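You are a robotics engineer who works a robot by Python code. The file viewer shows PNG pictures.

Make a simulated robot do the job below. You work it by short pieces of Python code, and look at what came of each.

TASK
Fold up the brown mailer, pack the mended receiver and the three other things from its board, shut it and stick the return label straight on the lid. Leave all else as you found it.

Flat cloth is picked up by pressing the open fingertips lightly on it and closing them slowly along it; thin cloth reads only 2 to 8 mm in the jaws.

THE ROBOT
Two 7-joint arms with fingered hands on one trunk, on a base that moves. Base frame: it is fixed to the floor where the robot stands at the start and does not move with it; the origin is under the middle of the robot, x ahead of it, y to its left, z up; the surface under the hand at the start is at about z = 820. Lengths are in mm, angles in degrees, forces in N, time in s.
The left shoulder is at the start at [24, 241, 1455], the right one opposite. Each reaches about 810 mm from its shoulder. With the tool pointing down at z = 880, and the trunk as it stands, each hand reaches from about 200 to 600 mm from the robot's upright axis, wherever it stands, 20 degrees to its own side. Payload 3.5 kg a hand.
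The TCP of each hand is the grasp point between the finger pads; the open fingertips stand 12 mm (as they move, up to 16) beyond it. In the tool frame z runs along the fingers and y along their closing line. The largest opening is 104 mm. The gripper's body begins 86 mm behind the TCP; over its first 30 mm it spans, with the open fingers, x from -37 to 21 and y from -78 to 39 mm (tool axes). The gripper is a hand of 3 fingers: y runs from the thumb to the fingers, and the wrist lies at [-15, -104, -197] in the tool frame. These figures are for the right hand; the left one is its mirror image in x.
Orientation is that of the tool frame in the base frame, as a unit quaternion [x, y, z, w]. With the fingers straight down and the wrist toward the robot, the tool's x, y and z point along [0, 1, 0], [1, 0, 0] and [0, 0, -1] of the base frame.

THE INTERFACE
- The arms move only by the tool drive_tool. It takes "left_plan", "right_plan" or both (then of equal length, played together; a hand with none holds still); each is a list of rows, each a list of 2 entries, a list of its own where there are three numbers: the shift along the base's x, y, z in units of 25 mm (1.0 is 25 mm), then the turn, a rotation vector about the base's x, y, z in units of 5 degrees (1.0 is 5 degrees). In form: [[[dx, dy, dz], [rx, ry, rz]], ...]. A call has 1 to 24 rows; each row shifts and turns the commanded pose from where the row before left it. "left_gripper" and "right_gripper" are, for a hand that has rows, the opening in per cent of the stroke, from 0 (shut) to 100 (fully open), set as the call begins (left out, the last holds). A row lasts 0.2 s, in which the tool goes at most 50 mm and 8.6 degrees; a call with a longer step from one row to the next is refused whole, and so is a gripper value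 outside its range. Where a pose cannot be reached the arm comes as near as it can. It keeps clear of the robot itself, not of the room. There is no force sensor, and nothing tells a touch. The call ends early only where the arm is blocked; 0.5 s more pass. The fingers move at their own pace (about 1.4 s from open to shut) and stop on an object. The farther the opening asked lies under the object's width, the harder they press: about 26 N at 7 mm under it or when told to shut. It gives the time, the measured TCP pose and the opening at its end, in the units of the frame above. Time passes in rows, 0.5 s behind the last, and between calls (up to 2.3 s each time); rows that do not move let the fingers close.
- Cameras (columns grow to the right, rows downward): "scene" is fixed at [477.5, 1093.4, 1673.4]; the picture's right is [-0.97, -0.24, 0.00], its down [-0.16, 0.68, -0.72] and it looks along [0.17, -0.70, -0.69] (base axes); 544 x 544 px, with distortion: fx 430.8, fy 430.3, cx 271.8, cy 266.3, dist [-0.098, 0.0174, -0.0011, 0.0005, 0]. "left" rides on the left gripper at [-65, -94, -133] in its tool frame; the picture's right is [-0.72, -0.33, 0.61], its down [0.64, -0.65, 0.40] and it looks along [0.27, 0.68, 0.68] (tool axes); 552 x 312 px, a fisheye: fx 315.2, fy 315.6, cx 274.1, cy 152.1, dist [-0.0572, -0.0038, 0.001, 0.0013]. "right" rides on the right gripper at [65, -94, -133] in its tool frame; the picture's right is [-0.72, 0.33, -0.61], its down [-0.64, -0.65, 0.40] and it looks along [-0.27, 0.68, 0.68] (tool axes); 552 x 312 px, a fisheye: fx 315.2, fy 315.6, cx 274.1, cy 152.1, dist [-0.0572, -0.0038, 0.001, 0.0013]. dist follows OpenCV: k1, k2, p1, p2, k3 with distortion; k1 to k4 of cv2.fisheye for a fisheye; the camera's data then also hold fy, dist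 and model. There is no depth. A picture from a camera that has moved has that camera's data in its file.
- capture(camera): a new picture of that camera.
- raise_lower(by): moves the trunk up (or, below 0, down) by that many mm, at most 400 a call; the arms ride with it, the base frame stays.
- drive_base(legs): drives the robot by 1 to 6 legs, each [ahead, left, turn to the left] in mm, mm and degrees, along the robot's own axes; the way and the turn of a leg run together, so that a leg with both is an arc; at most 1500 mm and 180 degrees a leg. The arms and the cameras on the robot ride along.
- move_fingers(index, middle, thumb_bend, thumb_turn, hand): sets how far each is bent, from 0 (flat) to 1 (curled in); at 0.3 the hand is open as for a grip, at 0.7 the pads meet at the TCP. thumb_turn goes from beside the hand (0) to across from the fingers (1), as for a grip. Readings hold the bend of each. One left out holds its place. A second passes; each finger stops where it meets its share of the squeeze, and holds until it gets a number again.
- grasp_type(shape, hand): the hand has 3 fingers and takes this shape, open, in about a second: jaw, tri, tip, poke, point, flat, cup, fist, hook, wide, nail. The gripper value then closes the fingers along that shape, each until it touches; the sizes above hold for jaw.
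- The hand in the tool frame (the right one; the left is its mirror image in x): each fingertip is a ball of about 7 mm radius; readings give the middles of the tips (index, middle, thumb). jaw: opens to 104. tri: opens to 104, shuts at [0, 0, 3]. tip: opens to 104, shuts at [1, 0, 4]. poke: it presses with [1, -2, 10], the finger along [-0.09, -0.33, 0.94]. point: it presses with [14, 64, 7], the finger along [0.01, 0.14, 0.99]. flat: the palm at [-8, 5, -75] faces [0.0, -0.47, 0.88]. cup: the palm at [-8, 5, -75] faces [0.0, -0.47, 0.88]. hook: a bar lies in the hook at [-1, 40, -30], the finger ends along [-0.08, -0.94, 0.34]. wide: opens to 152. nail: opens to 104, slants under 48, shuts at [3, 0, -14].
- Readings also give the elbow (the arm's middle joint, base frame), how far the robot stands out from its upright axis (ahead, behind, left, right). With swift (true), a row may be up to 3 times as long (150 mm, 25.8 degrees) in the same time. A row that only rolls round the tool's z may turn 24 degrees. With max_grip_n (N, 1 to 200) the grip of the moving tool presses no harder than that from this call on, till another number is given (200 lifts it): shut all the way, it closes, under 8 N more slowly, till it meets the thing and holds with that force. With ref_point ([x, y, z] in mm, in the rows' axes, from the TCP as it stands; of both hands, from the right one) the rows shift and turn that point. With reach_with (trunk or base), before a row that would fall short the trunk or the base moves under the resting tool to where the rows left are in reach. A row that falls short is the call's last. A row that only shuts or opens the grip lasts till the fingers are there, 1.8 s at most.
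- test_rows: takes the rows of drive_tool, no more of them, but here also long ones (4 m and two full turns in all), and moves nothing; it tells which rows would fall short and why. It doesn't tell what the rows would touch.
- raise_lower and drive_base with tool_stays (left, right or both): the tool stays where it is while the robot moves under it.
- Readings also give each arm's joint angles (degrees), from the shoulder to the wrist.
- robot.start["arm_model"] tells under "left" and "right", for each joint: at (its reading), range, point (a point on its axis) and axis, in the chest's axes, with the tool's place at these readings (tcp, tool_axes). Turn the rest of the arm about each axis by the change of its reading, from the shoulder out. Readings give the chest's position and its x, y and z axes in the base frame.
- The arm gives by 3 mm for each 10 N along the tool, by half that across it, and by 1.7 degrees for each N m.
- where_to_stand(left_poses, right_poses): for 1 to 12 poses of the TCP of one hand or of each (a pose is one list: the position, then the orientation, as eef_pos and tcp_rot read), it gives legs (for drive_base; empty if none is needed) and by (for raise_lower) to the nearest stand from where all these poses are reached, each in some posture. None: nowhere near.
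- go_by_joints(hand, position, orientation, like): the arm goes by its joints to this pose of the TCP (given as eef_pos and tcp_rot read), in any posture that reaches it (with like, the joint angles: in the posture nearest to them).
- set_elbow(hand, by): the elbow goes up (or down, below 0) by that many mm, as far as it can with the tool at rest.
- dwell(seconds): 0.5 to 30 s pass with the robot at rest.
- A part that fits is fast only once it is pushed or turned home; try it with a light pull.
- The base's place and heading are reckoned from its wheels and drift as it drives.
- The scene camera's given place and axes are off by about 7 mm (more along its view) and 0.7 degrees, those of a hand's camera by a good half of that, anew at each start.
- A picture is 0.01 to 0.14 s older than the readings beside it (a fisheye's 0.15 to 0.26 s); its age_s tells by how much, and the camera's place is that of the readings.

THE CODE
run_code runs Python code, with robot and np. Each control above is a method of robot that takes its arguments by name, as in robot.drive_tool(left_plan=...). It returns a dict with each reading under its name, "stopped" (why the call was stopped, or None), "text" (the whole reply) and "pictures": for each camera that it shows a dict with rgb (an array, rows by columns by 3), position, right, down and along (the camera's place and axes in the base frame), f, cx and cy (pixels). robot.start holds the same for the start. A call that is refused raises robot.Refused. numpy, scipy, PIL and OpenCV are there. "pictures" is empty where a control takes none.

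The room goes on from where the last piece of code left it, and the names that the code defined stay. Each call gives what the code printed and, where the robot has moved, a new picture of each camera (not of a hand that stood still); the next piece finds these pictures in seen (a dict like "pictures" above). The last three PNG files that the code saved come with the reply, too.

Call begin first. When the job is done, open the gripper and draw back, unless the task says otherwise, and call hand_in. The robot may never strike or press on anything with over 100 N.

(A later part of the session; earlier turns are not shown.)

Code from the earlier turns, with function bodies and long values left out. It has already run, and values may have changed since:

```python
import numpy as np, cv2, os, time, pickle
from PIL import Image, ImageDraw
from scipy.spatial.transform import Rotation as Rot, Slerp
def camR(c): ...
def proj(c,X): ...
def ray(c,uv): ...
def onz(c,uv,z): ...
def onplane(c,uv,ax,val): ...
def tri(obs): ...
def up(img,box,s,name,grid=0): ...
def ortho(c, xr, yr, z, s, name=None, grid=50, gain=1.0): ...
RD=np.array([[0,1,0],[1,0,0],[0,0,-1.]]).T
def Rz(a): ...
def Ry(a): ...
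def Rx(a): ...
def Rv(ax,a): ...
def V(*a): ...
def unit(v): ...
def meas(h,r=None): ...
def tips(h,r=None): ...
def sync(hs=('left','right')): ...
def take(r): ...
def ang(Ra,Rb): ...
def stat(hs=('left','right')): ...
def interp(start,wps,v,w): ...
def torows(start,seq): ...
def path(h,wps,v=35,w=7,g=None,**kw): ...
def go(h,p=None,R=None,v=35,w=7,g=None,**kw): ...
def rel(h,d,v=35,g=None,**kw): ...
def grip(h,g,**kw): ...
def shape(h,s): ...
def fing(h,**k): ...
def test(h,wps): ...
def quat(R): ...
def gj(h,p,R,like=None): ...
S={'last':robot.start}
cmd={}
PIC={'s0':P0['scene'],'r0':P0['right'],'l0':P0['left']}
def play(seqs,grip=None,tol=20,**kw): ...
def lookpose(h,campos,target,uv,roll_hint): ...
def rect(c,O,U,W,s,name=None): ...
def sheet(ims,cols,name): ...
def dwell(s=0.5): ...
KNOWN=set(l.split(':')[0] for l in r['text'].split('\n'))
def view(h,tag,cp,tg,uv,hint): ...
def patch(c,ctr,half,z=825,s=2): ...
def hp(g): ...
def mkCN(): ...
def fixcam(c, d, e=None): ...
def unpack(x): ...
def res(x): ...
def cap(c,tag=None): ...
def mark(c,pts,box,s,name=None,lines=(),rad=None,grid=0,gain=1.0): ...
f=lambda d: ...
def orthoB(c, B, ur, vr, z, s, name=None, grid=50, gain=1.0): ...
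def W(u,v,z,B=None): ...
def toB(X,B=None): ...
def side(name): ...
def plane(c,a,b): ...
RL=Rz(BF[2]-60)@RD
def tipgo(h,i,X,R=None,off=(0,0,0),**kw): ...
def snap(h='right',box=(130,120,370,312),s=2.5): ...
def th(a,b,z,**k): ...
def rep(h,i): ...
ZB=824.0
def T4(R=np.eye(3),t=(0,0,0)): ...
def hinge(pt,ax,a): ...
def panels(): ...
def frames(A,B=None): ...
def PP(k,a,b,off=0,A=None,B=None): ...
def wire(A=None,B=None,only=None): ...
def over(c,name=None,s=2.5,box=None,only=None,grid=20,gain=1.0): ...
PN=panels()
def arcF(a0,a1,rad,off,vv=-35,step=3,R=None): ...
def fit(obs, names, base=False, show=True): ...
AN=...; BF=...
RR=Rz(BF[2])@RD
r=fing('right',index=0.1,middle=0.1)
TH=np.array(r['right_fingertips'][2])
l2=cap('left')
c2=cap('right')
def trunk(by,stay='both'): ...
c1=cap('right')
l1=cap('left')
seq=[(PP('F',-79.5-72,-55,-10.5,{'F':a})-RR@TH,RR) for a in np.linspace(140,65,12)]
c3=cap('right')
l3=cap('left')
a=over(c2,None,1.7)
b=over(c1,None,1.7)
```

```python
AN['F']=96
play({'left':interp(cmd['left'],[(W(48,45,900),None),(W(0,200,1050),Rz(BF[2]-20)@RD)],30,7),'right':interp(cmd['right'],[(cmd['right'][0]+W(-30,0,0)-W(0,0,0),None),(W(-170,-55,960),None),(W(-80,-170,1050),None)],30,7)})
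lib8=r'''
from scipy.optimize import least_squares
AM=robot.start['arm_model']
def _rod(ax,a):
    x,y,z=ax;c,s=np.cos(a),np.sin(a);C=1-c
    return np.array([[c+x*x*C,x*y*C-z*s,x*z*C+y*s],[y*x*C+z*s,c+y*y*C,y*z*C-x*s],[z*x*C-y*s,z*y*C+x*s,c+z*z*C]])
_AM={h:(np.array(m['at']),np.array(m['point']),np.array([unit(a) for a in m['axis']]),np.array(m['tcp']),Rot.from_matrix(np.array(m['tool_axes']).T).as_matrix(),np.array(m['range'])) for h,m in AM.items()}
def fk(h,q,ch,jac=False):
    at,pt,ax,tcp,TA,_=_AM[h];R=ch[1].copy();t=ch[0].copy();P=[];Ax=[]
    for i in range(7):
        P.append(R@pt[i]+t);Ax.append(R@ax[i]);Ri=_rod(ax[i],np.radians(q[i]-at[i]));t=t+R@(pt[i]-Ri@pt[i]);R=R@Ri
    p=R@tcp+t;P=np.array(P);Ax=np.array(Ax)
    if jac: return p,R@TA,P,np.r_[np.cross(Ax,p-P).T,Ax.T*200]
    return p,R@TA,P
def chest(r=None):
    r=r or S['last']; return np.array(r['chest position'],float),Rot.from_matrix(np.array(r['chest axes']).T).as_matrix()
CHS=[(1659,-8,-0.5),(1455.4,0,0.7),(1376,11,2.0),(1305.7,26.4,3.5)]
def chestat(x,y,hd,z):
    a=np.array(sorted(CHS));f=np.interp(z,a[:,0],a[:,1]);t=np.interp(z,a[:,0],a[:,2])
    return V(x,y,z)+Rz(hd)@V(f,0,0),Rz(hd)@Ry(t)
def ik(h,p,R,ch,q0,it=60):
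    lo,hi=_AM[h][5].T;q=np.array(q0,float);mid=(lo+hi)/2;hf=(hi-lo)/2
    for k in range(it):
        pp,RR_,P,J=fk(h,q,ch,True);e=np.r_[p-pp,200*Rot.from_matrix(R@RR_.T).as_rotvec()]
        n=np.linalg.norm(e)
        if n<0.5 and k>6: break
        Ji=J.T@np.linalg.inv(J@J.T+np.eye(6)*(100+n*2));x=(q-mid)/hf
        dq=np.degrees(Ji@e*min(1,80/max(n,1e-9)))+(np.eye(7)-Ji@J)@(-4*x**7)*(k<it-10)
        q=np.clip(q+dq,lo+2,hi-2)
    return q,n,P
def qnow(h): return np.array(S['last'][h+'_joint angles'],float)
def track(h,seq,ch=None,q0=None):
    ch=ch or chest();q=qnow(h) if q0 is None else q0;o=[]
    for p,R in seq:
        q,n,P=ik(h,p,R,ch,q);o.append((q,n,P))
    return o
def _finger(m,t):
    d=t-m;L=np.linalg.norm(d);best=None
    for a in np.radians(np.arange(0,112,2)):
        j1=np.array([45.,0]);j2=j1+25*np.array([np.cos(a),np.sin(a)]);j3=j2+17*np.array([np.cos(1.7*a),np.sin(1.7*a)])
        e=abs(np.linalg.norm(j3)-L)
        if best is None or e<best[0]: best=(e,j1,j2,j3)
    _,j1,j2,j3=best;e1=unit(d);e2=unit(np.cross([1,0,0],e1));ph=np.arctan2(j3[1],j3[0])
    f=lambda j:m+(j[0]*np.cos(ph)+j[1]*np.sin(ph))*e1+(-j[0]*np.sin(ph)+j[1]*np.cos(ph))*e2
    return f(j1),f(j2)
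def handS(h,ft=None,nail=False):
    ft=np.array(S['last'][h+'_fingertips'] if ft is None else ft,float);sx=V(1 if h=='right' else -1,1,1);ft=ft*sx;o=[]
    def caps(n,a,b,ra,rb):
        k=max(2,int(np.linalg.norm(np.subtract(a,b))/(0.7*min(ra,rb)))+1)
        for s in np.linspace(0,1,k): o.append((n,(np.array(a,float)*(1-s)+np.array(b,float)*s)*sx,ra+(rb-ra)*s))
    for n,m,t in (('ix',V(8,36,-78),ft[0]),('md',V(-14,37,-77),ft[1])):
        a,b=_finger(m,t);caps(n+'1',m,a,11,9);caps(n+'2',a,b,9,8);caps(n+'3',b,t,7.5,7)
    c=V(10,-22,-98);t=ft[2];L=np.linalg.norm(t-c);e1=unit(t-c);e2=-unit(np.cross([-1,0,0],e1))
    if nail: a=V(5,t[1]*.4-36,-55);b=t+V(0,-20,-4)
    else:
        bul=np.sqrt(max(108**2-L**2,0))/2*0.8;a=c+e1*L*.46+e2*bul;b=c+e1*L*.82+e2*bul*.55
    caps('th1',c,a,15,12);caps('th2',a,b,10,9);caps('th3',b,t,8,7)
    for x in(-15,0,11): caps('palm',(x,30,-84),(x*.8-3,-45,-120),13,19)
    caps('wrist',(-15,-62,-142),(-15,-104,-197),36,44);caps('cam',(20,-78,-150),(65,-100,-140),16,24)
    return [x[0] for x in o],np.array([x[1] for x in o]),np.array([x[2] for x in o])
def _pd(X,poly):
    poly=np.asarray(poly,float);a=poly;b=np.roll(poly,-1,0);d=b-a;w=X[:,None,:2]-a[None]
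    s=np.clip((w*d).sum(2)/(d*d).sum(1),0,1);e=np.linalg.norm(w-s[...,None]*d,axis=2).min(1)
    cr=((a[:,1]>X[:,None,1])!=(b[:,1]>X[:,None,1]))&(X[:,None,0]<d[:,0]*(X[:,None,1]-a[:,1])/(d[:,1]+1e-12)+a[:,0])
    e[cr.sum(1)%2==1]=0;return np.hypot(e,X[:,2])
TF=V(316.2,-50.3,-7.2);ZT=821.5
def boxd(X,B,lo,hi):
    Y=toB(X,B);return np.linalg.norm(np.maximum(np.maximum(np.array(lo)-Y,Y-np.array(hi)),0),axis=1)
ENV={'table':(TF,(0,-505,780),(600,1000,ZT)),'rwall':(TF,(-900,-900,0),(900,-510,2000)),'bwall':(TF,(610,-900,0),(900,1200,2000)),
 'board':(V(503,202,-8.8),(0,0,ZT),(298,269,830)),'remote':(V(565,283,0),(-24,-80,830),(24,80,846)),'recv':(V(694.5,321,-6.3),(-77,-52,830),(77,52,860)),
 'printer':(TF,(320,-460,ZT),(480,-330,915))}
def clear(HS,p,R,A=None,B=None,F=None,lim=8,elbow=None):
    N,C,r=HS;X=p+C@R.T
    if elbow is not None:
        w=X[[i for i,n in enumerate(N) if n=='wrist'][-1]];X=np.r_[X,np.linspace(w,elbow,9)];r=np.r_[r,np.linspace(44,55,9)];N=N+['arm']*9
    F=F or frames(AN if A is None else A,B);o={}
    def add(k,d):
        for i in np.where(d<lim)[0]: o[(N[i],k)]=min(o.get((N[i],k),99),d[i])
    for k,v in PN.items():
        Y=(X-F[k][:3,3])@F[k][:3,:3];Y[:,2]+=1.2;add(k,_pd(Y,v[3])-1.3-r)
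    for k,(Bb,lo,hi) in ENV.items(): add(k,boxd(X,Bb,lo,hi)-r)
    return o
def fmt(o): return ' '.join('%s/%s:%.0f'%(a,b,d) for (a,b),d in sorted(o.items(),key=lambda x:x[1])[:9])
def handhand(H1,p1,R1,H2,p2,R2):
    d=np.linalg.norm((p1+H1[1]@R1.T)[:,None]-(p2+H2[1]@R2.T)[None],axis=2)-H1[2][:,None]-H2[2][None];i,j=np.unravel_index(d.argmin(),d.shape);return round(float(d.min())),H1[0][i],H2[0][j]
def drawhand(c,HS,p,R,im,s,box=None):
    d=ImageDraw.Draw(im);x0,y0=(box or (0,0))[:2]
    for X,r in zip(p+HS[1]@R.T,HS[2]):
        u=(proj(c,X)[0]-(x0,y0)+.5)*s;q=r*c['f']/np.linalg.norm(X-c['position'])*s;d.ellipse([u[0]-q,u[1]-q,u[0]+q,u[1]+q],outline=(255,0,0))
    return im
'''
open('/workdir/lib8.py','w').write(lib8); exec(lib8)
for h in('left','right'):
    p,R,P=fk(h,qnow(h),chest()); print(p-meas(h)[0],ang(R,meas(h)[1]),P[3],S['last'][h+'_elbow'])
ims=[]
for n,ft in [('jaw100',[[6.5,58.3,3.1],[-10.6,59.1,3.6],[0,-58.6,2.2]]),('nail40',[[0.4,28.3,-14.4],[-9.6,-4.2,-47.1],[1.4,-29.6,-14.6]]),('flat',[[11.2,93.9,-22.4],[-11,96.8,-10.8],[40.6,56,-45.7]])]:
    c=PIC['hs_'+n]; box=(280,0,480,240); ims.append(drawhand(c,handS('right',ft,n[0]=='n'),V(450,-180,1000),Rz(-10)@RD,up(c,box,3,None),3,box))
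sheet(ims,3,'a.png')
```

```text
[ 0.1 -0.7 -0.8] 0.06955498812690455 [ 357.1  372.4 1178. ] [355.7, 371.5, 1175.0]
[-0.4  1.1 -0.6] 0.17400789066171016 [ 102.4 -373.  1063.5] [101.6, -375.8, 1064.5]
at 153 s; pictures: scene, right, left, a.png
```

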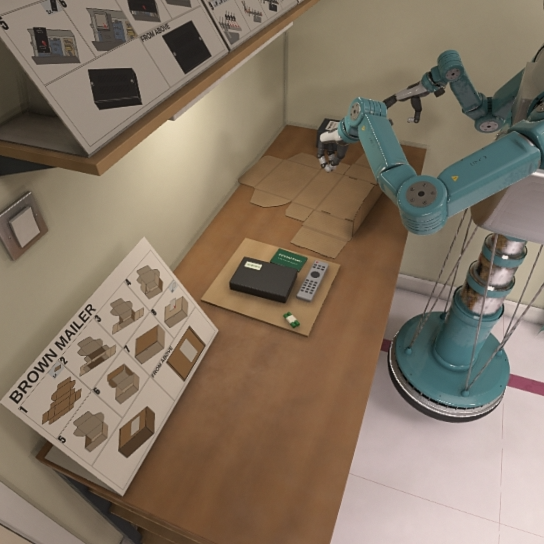

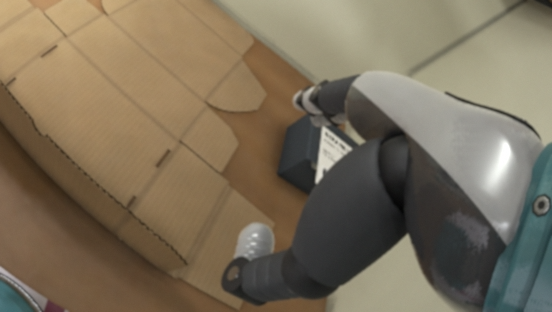

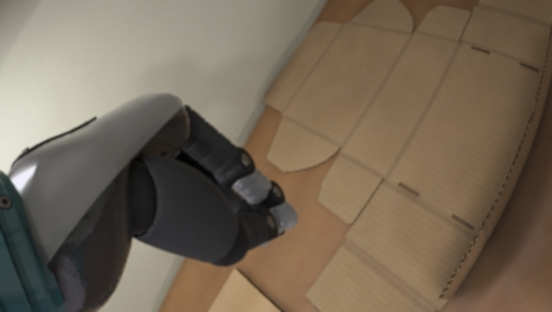

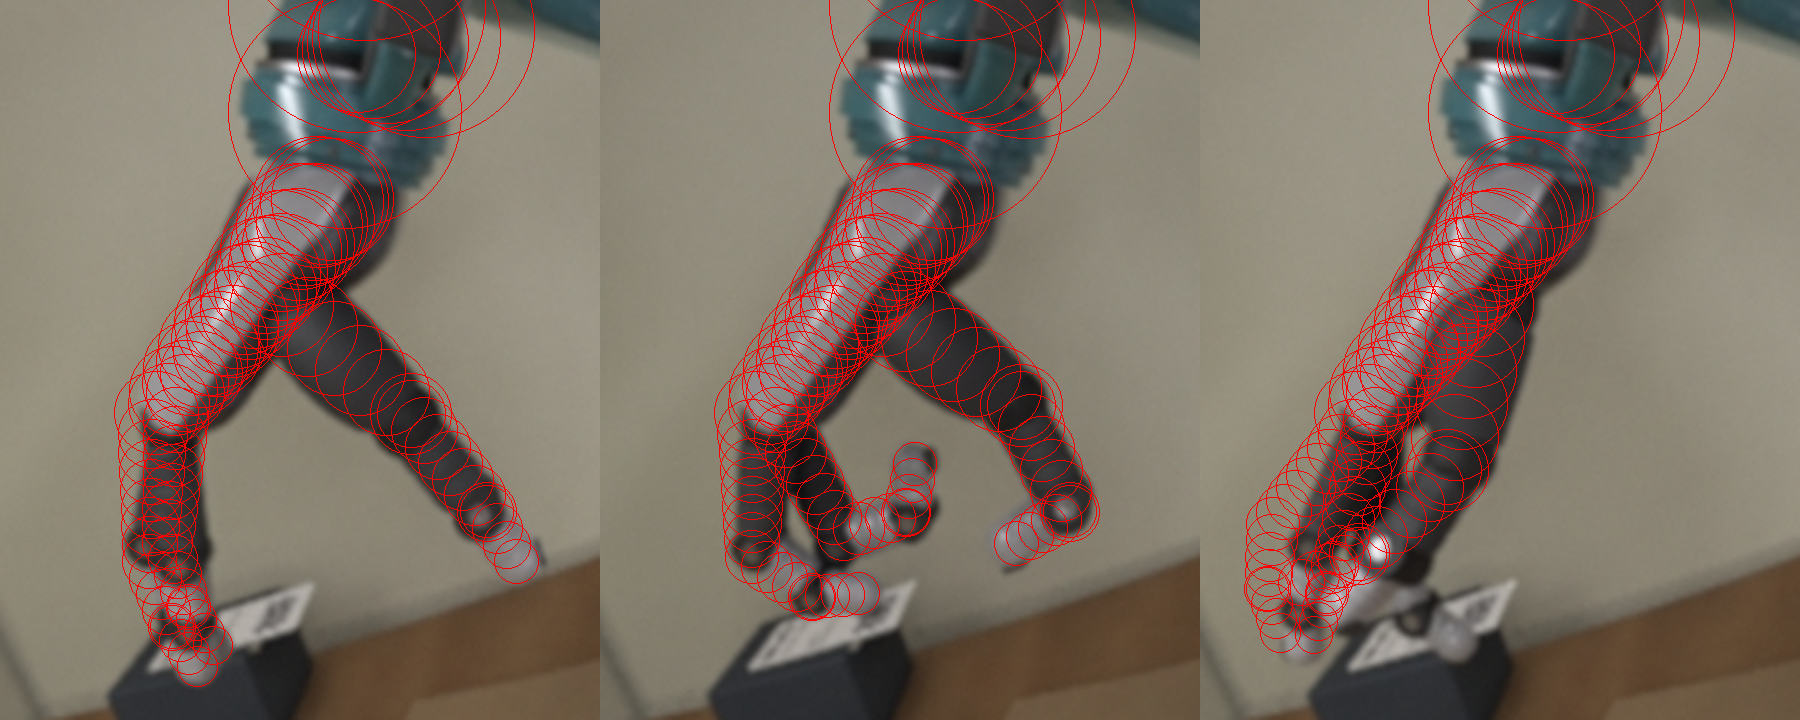

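```python
play({'left':interp(cmd['left'],[(W(0,200,1200),Rz(BF[2]-20)@Ry(-25)@RD)],35,7),'right':interp(cmd['right'],[(W(-30,-150,1200),Rz(BF[2]+10)@Ry(-25)@RD)],35,7)}); stat()
for k in range(3):
    r=trunk(-60,None); b=np.array(r['robot x, y, heading']); c=chest(); f=(Rz(-b[2])@(c[0]-V(b[0],b[1],0)))[0]; t=np.degrees(np.arcsin(-c[1][2,0])); CHS.append((c[0][2],f,t)); print(CHS[-1],r['stands out']); stat()
sc=cap('scene'); up(sc,(272,0,544,330),3,'a.png')
trunk(180,None); stat()
```

```text
left p [ 567.    61.7 1200.2] err [-1.   2.3  0.2] a 0.4 w 0.0 jaw q [55, 51, -40, 126, 44, -67, 37] elb [344, 413, 1209]
right p [ 438.7 -264.8 1198.1] err [ 0.   2.4 -1.9] a 0.4 w 92.8 fingers q [39, 24, -21, 140, 16, -103, 31] elb [162, -387, 1103]
trunk [55.4, 4.9, 1256.5] None []
(np.float64(1256.5), np.float64(33.93536715231833), np.float64(5.190852331481898)) [559.0, 240.0, 525.0, 408.0]
left p [ 567.8   60.9 1140.5] err [0. 0. 0.] a 0.0 w 0.0 jaw q [51, 47, -31, 128, 43, -73, 33] elb [350, 396, 1120]
right p [ 438.7 -267.5 1140.4] err [0. 0. 0.] a 0.0 w 93.0 fingers q [39, 21, -19, 142, 14, -106, 28] elb [172, -372, 1033]
trunk [73.7, 0.9, 1196.6] None []
(np.float64(1196.6), np.float64(52.660390935108275), np.float64(7.763804949081549)) [566.0, 240.0, 519.0, 396.0]
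left p [ 567.7   61.4 1080.4] err [0. 0. 0.] a 0.0 w 0.0 jaw q [50, 45, -26, 132, 42, -77, 32] elb [359, 393, 1043]
right p [ 445.1 -268.1 1069.3] err [0. 0. 0.] a 0.0 w 93.2 fingers q [39, 19, -17, 144, 13, -108, 26] elb [187, -364, 960]
trunk [91.1, -3.5, 1136.5] None ['the right hand was carried 13.0 mm aside']
(np.float64(1136.5), np.float64(70.60786110146874), np.float64(10.938000865529075)) [581.0, 240.0, 518.0, 388.0]
left p [ 567.5   60.  1020. ] err [0. 0. 0.] a 0.0 w 0.0 jaw q [50, 45, -23, 136, 42, -80, 33] elb [373, 386, 976]
right p [ 456.4 -271.7  989. ] err [0. 0. 0.] a 0.0 w 93.9 fingers q [39, 18, -17, 144, 12, -108, 24] elb [191, -361, 887]
trunk [45.9, 7.4, 1313.4] None []
left p [ 568.3   60.3 1198.6] err [0. 0. 0.] a 0.0 w 0.0 jaw q [47, 42, -27, 125, 42, -75, 28] elb [343, 379, 1159]
right p [ 457.4 -270.8 1166.5] err [0. 0. 0.] a 0.0 w 93.8 fingers q [35, 16, -16, 134, 13, -102, 22] elb [162, -345, 1080]
at 161 s; pictures: scene, right, left, a.png
```

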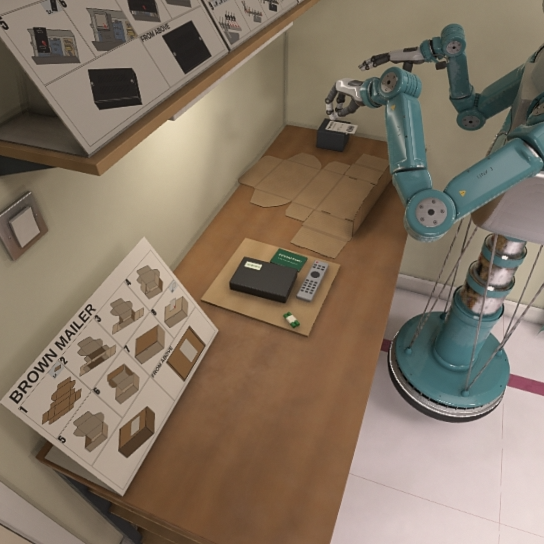

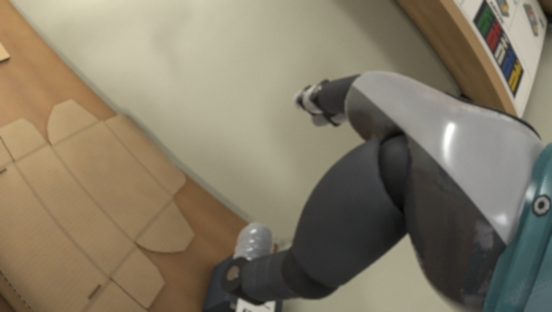

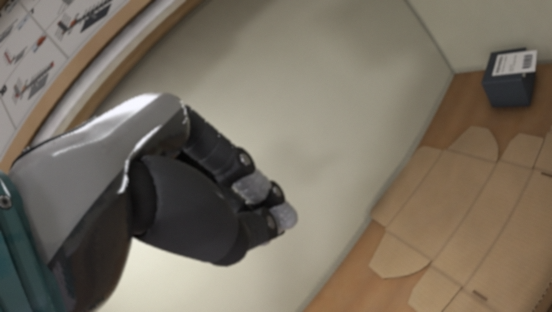

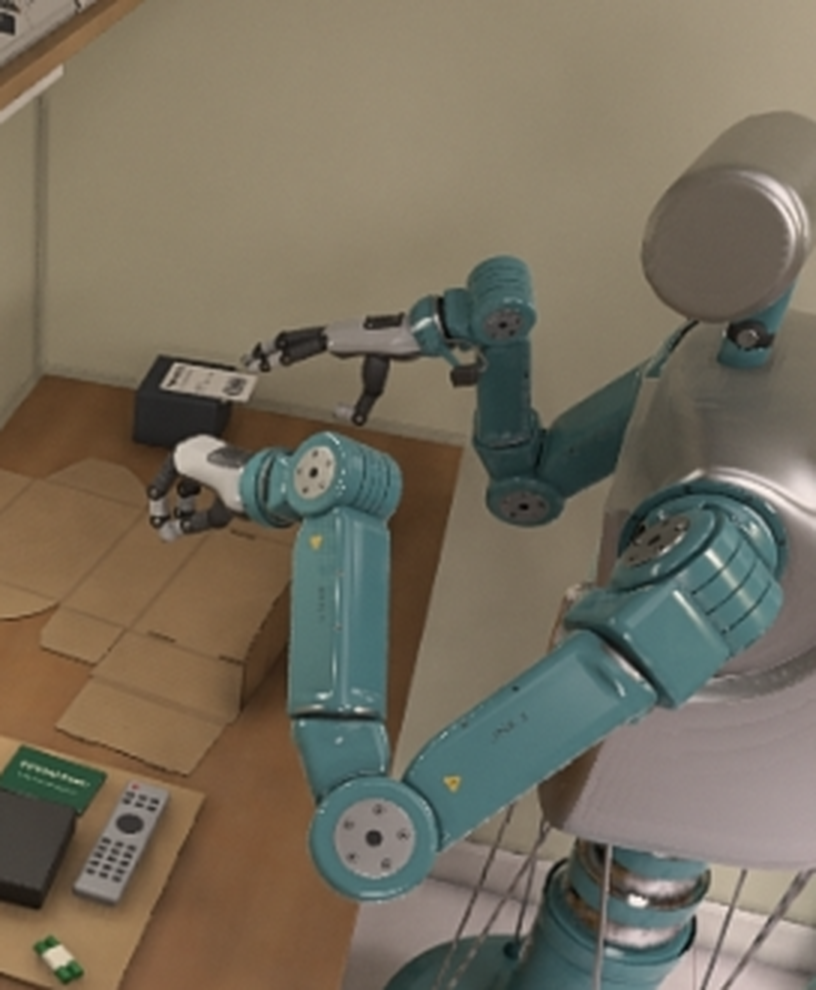

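```python
lib9=r'''
def frames(A,B=None):
    B=BF if B is None else B
    F={}
    for k,(par,pt,ax,poly) in PN.items():
        if par is None:
            F[k]=T4(Rz(B[2]),(B[0],B[1],ZB))
            if A.get('tilt'): F[k]=F[k]@hinge((A['uf'],0,-2.5),(0,-1,0),A['tilt'])
        else: F[k]=F[par]@hinge(pt,ax,A.get(k,0))
    return F
FT=unit([0,.70,.71]);DT=unit([0,.71,-.70])
def Rfd(f,d,B=None):
    # hand with straight fingers along f and its back toward d (box axes)
    f=unit(f);d=unit(np.asarray(d,float)-f*(f@d));M=np.array([f,d,np.cross(f,d)]).T@np.array([FT,DT,np.cross(FT,DT)])
    return Rz((BF if B is None else B)[2])@M
def Rzy(z,y,B=None):
    z=unit(z);y=unit(np.asarray(y,float)-z*(z@y));return Rz((BF if B is None else B)[2])@np.array([np.cross(y,z),y,z]).T
def margin(h,q):
    lo,hi=_AM[h][5].T;return np.minimum(q-lo,hi-q).min()
def multi(h,p,R,ch,n=12,seed=0):
    rg=np.random.default_rng(seed);lo,hi=_AM[h][5].T;o=[]
    for i in range(n):
        q0=V(30,25,-30,80,0,-60,0)+rg.normal(size=7)*V(20,15,30,20,80,60,80);q,e,P=ik(h,p,R,ch,np.clip(q0,lo+5,hi-5),100)
        if e<2 and not any(np.abs(q-x[0]).max()<35 for x in o): o.append((q,P))
    return o
'''
open('/workdir/lib9.py','w').write(lib9); exec(lib9)
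BT=V(*W(15,-57,0,TF)[:2],-7.2); print(BT)
ftL=[[-13,70,-4],[11,70,-4],[-40,56,-46]]; HL=handS('left',ftL); TIP=V(-1,70,-4)
def leftpose(th,B,rad=130,vv=88,A={}):
    A=dict(A);A['B']=th; tt=np.radians(th+A.get('tilt',0)); n=V(np.sin(tt),0,-np.cos(tt))
    inc=np.interp(th,[0,40],[20,15]); f=V(0,-np.cos(np.radians(inc)),-np.sin(np.radians(inc)))-n*np.interp(th,[0,60],[0,0.0])
    R=Rfd(f,n,B); return PP('B',79.5+rad,vv,-10,A,B)-R@TIP,R,A
for hd,x,y,z in [(-14,22,11,1260),(-25,10,20,1260),(-25,10,20,1220),(-35,10,20,1260),(-35,10,20,1300)]:
    ch=chestat(x,y,hd,z); print('stance',hd,x,y,z)
    p,R,A=leftpose(-6,BT,A={'tilt':24,'uf':-15,'F':96}); sols=multi('left',p,R,ch)
    for q,P in sols:
        s=[leftpose(t,BT)[:2] for t in(0,20,45,70,90,110)]; o=track('left',s,ch,q)
        print('  L',np.round(q).astype(int),np.round(P[3]),[round(e) for _,e,_ in o],np.round(o[-1][0]).astype(int))
    for pit in (0,24):
        R=Rz(BT[2])@Ry(-pit)@RD; p=W(0,-60,835,BT); q,e,P=ik('right',p,R,ch,V(0,15,-30,110,0,-80,30),100); print('  R',pit,np.round(q).astype(int),round(e),np.round(P[3]))
p,R,A=leftpose(-6,BT,A={'tilt':24,'uf':-15,'F':96}); print(fmt(clear(HL,p,R,A,BT,lim=20)))
for t in(10,20,45,70,90,110,136):
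    p,R,A=leftpose(t,BT); print(t,fmt(clear(HL,p,R,A,BT,lim=10)))
```

```text
[ 323.9 -108.7   -7.2]
stance -14 22 11 1260
  L [ 27  17 -10  69  96 -82  72] [282. 278. 999.] [0, 0, 0, 0, 0, 0] [  2  24  -8 108  94 -80  -3]
  L [  50   40  -72   69  -27   55 -128] [ 350.  356. 1088.] [0, 0, 0, 0, 0, 45] [   2   20   -4  108  -89   85 -170]
  L [  79  -19  127   69  -48 -113   11] [ 383.   92. 1161.] [0, 0, 0, 0, 0, 14] [  95  -21  145  108  -74 -110 -113]
  R 0 [ -6  16 -36 128 -14 -79  33] 0 [ -32. -291.  964.]
  R 24 [-23  17 -35 125 -44 -43  48] 0 [-115. -275.  988.]
stance -25 10 20 1260
  L [ 16  27  -4  78 104 -76  73] [290. 302. 999.] [0, 0, 0, 0, 0, 0] [-10  27   5 113  97 -77  -4]
  L [  36   52  -58   78  -27   51 -129] [ 362.  368. 1091.] [0, 0, 0, 0, 0, 48] [  -8   18   11  113  -89   87 -170]
  L [  84   -7  137   78  -58 -113    1] [ 418.   78. 1179.] [0, 0, 1, 0, 1, 1] [  93  -12  145  113  -75 -113 -119]
  R 0 [  4  10 -42 119  -9 -78  26] 0 [ -44. -259.  958.]
  R 24 [-12  15 -41 119 -33 -43  38] 0 [-126. -246.  968.]
stance -25 10 20 1220
  L [ 15  28   0  89 103 -77  82] [291. 309. 958.] [0, 0, 0, 0, 0, 0] [ -9  27   9 122  98 -79   4]
  L [  39   59  -59   89  -25   46 -125] [ 372.  388. 1077.] [0, 0, 0, 0, 0, 20] [  -8   20   13  122  -86   86 -170]
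  L [ 26  52 -37  89 137 -53  67] [ 346.  381. 1039.] [0, 0, 0, 0, 0, 0] [-10  50  -6 122 112 -55  -3]
  L [  95   -6  141   89  -66 -113   -4] [ 437.   70. 1185.] [0, 0, 6, 4, 1, 2] [ 102  -12  145  122  -81 -113 -123]
  R 0 [  6   9 -42 127  -9 -87  25] 0 [ -27. -261.  917.]
  R 24 [-10  16 -43 128 -31 -51  35] 0 [-119. -257.  929.]
stance -35 10 20 1260
  L [  1  35   5  86 113 -70  72] [ 302.  323. 1011.] [0, 0, 0, 0, 0, 0] [-24  25  19 118 101 -75  -8]
  L [  86   62 -144   86 -137  -55    2] [ 465.  309. 1211.] [0, 0, 0, 0, 0, 0] [  69   83 -122  118 -161  -32  -85]
  L [  10   60  -31   86  -28   50 -129] [ 367.  372. 1095.] [0, 0, 0, 0, 0, 56] [ -17   10   28  118  -89   93 -170]
  L [  59   69 -103   86 -162  -48   18] [ 433.  350. 1174.] [0, 0, 0, 0, 0, 0] [  69   83 -121  118 -161  -32  -85]
  L [  87    7  144   86  -67 -113  -10] [ 461.   64. 1192.] [0, 2, 18, 10, 5, 9] [  91    1  145  118  -80 -113 -129]
  R 0 [ 10   5 -48 112  -6 -77  21] 0 [ -51. -237.  959.]
  R 24 [ -4  12 -47 114 -26 -42  31] 0 [-132. -224.  960.]
stance -35 10 20 1300
  L [  3  34  -1  76 116 -70  63] [ 306.  312. 1049.] [0, 0, 0, 0, 0, 0] [-23  26  14 110 102 -72 -15]
  L [  77   54 -144   76 -131  -61   -1] [ 466.  280. 1222.] [0, 0, 0, 0, 0, 0] [  61   76 -120  110 -153  -35  -93]
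  L [  11   53  -33   76  -31   55 -133] [ 359.  351. 1108.] [0, 0, 0, 0, 13, 83] [ -18   11   24  109  -89   89 -170]
  L [  51   63  -99   76 -162  -52   16] [ 429.  331. 1184.] [0, 0, 0, 0, 0, 0] [  54   77 -112  110 -157  -35  -90]
  L [  76    6  142   76  -59 -113   -5] [ 442.   71. 1188.] [0, 5, 13, 14, 13, 17] [  82    0  145  110  -74 -113 -126]
  R 0 [  8   5 -48 104  -7 -68  22] 0 [ -60. -234.  999.]
  R 24 [ -6  10 -45 104 -29 -34  33] 0 [-134. -213.  999.]
palm/dL:-13 th2/dL:-8 th3/dL:-7 ix1/dL:-2 md1/dL:-2 ix3/lid:1 md3/lid:1 ix2/lid:9 md2/lid:10
10 palm/dL:-13 md1/table:-9 md2/table:-9 th2/dL:-8 th3/dL:-7 ix1/table:-7 ix2/table:-7 md3/table:-5 ix1/dL:-1
20 palm/dL:-14 th2/dL:-10 th3/dL:-9 ix3/lid:0 md3/lid:1 ix1/dL:1 md1/dL:2 md1/table:8 md2/table:8
45 th2/dL:-9 palm/dL:-8 th3/dL:-4 th1/dL:-0 md3/lid:0 ix3/lid:1 ix1/dL:10
70 th2/dL:-11 th1/dL:-11 palm/dL:0 md3/lid:1 ix3/lid:1 th3/dL:1
90 th1/dL:-13 th2/dL:-11 md3/lid:1 ix3/lid:1 th3/dL:6 palm/dL:9
110 th1/dL:-5 th2/dL:-3 ix3/lid:1 md3/lid:1
136 md3/lid:0 ix3/lid:1 th1/dL:3 th2/dL:5
at 161 s; pictures: none, as the robot has not moved
```

```python
shape('right','jaw'); grip('right',85); print(S['last']['right_fingertips'])
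RR=Rz(BF[2])@RD
go('right',W(0,-60,980),RR); dwell(); c=cap('right'); stat('right')
over(c,'a.png',2.5)
```

```text
[[5.7, 50.9, 5.1], [-11.1, 52.0, 3.5], [0.0, -51.7, 4.4]]
right p [ 493.1 -188.4  983.4] err [-0.2  1.2  3.4] a 0.2 w 89.9 jaw q [36, 12, -42, 103, 4, -92, 46] elb [173, -313, 1075]
at 166 s; pictures: scene, right, a.png
```

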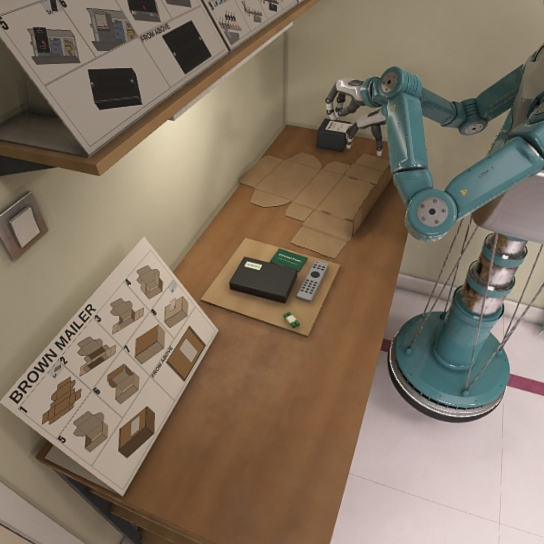

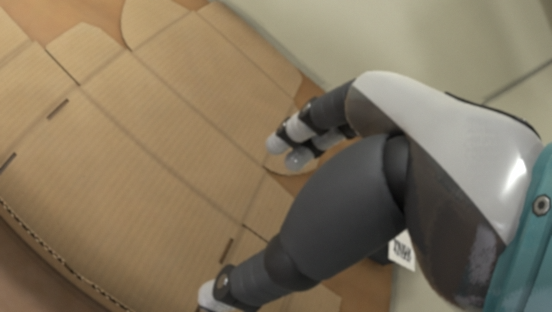

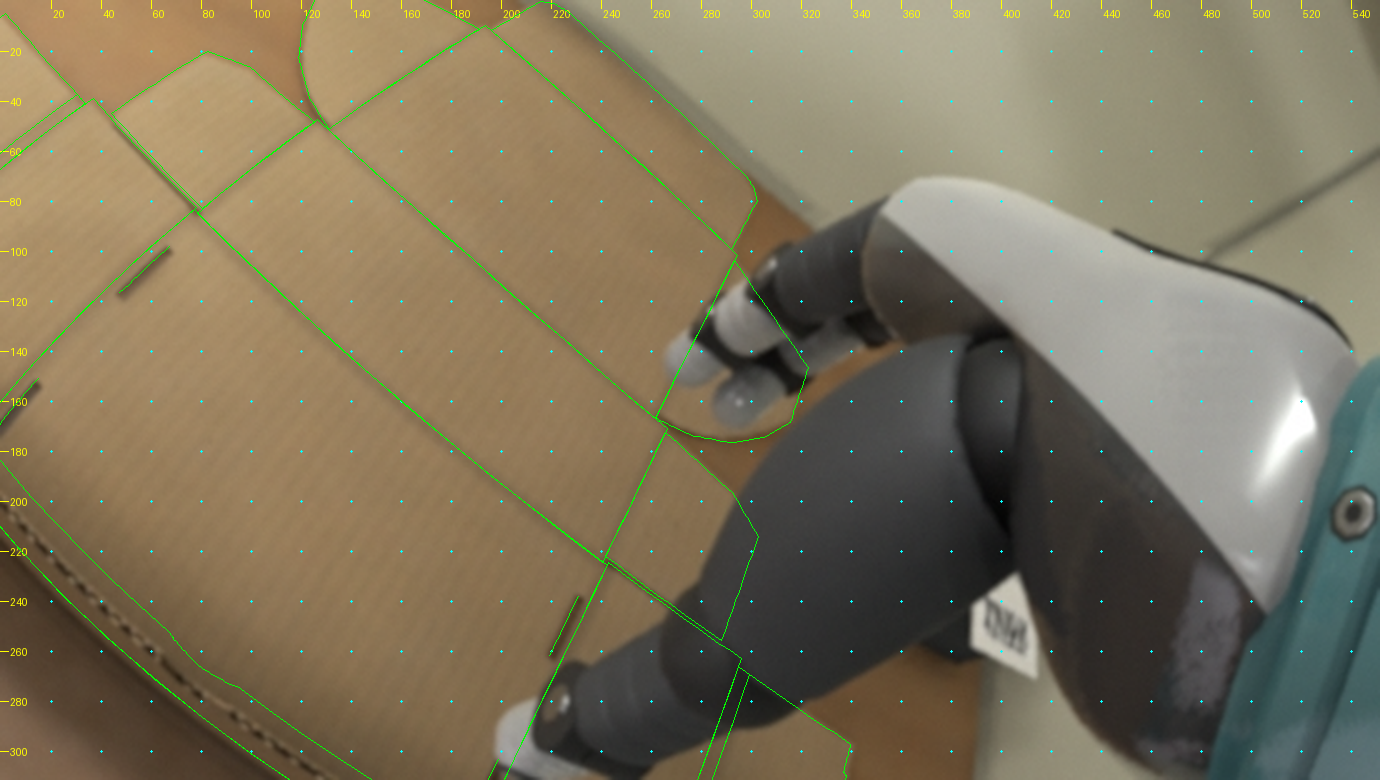

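```python
AN['F']=92
go('right',W(0,-60,845),v=25); go('right',W(0,-60,831),v=4); stat('right'); print(S['last']['right_fingertips'])
B1=BF+np.r_[Rz(TF[2])[:2,0]*-100,0]
go('right',W(0,-60,831,B1),v=10); stat('right'); print(S['last']['right_fingertips'])
BF=B1; c=cap('right'); over(c,'a.png',2.5)
```

```text
right p [ 494.3 -191.4  832.3] err [ 1.  -1.8  1.3] a 0.6 w 89.6 jaw q [28, 11, -47, 81, -4, -66, 52] elb [138, -301, 1050]
[[5.2, 51.6, 3.6], [-10.1, 50.7, 4.3], [-0.2, -53.0, 3.5]]
right p [ 394.2 -176.1  834. ] err [0.1 1.  3. ] a 0.6 w 85.9 jaw q [13, 19, -49, 103, -11, -73, 57] elb [60, -324, 1032]
[[5.2, 51.6, 3.6], [-10.8, 52.0, 4.3], [-0.6, -53.6, 1.9]]
at 171 s; pictures: scene, right, a.png
```

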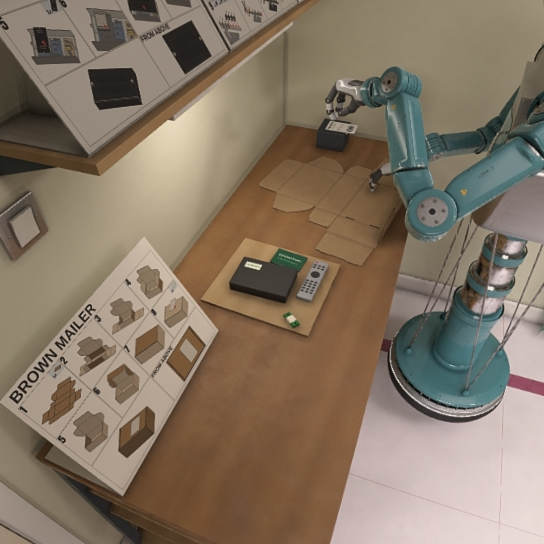

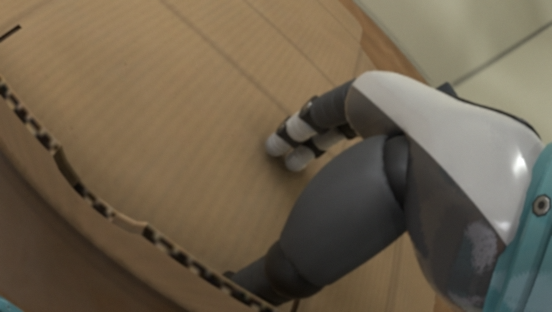

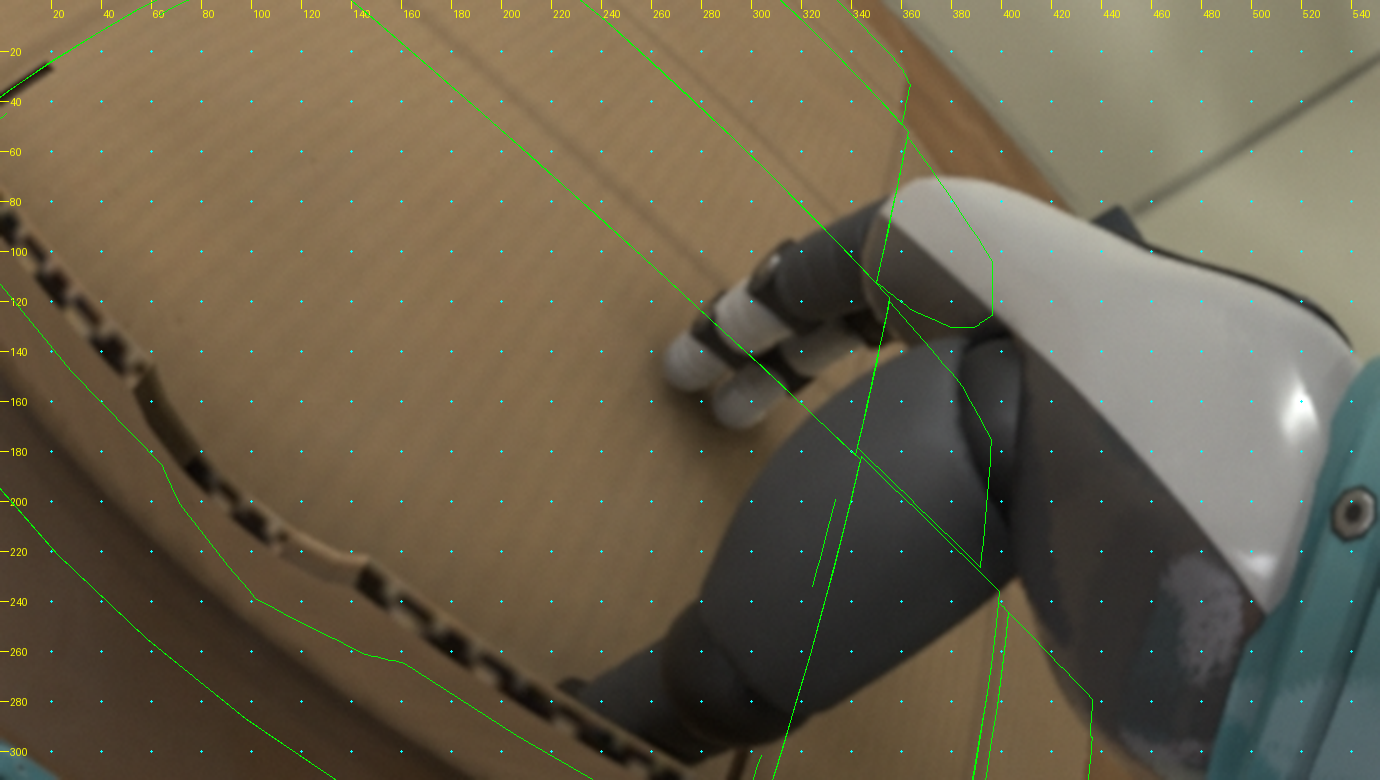

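```python
AN,BF=fit([(c,(20,25.5),'base',58,117.5),(c,(180,12),'base',(79.5,0),(79.5,100)),(c,(280,105),'base',(79.5,0),(79.5,100)),(c,(255,5),'B',(166.5,0),(166.5,100)),(c,(330,76),'B',(166.5,0),(166.5,100)),(c,(146,226),'F',-168,-11),(c,(60,146),'F',-168,11)],['F'],True)
rel('right',[0,0,15],v=8)
path('right',[(W(8,-60,846),Rz(BF[2])@RD),(W(8,-60,830),None)],v=5)
B2=V(*W(8,-57,0,TF)[:2],-7.2)
go('right',W(8,-60,830,B2),Rz(B2[2])@RD,v=6); stat('right'); print(S['last']['right_fingertips'])
BF=BT.copy(); c=cap('right'); sc=cap('scene'); over(c,'a.png',2.5); over(sc,'b.png',4,(240,120,460,300))
```

```text
{'F': 99.1} [410.2 -93.2   0.6] res [37.  28.5  0.4 11.5  3.1 18.5 17.2]
right p [ 320.4 -166.4  834.5] err [3.  2.  4.5] a 0.9 w 86.2 jaw q [4, 28, -52, 116, -12, -70, 55] elb [0, -356, 1037]
[[5.2, 51.6, 3.6], [-10.2, 51.3, 3.9], [-0.2, -52.7, 2.9]]
at 178 s; pictures: scene, right, a.png, b.png
```

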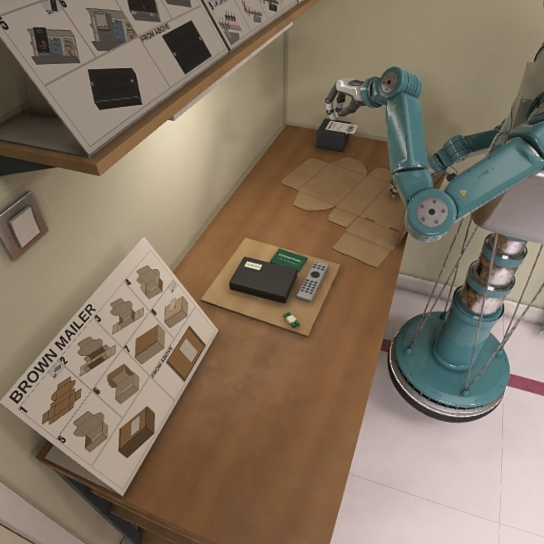

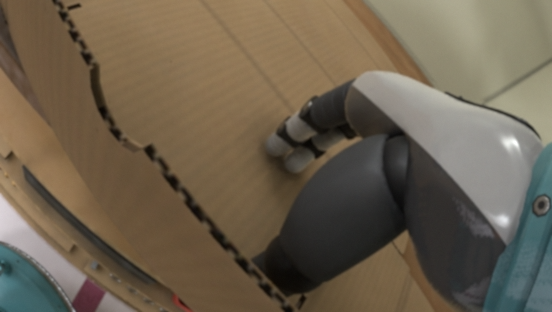

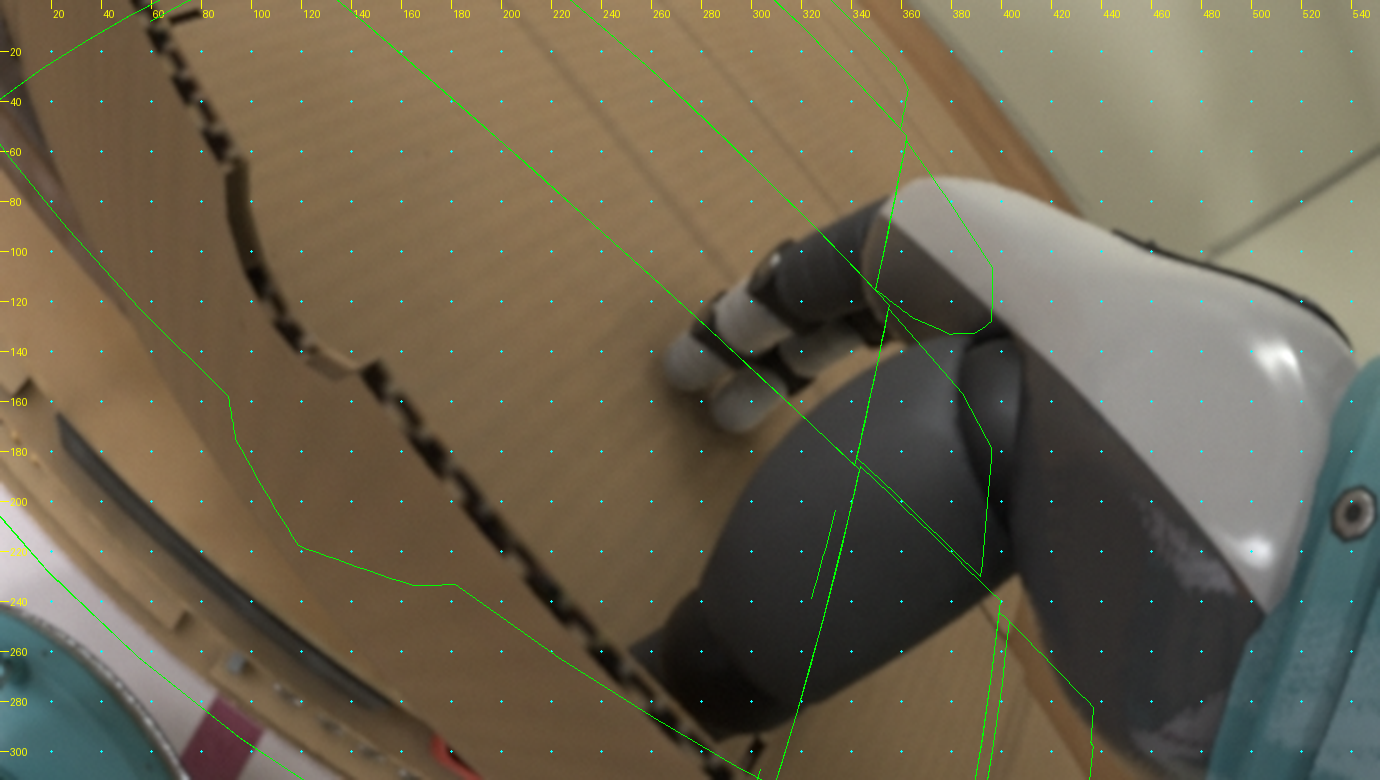

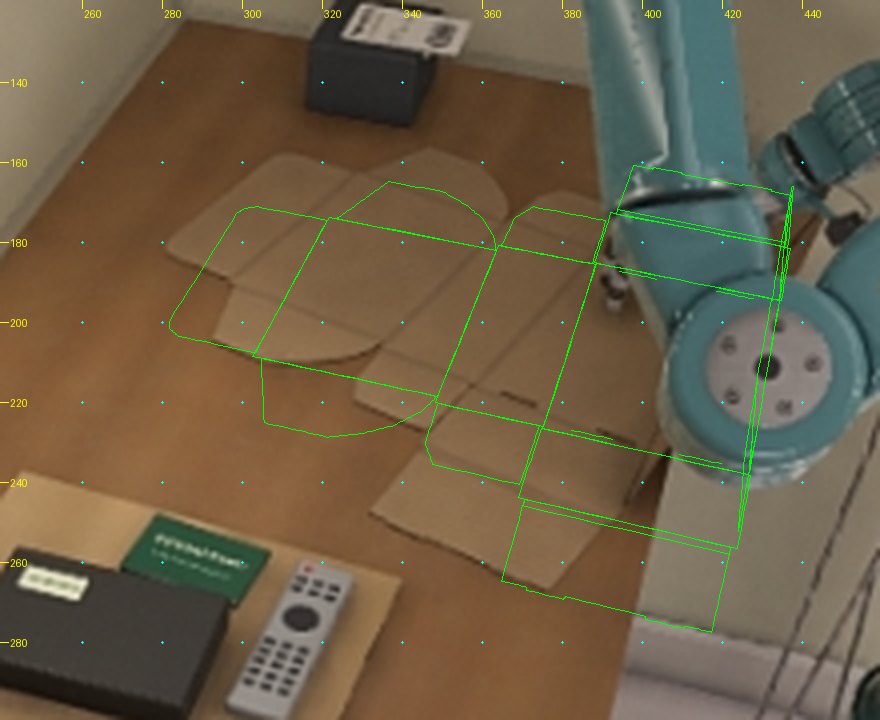

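```python
BF=V(355,-115,-24)
obs=[(sc,(364.5,218),'base',58,117.5),(sc,(373.8,220.8),'base',26,117.5),(sc,(388.5,227.3),'base',-26,117.5),(sc,(398,230.3),'base',-58,117.5),(sc,(332,247.3),'iL',74,304),(sc,(377,266.5),'iL',-74,304),(sc,(292.8,203.3),'dL',286,192),
(c,(94,64),'F',-168,11),(c,(151,144.5),'F',-168,-11),(c,(216,8),'base',(79.5,0),(79.5,100)),(c,(288,102),'base',(79.5,0),(79.5,100)),(c,(256,8),'B',(166.5,0),(166.5,100)),(c,(79,6),'base',-26,117.5)]
fit(obs[:7],[],True)
AN,BF=fit(obs[:-1],['F'],True)
over(c,'a.png',2.5); over(sc,'b.png',4,(240,120,460,300)); print(toB(tips('right')))
```

```text
{} [ 356.6 -124.6  -21.9] res [0.9 0.1 0.7 0.4 0.8 0.5 1. ]
{'F': 82.6} [ 358.5 -121.3  -21.6] res [ 0.3  0.8  0.1  0.8  1.2  1.4  2.   1.3  1.   5.6  1.6 11. ]
[[ 29.9 -38.  831.7]
 [ 33.4 -53.  831.3]
 [-69.8 -69.3 830.8]]
at 178 s; pictures: a.png, b.png
```

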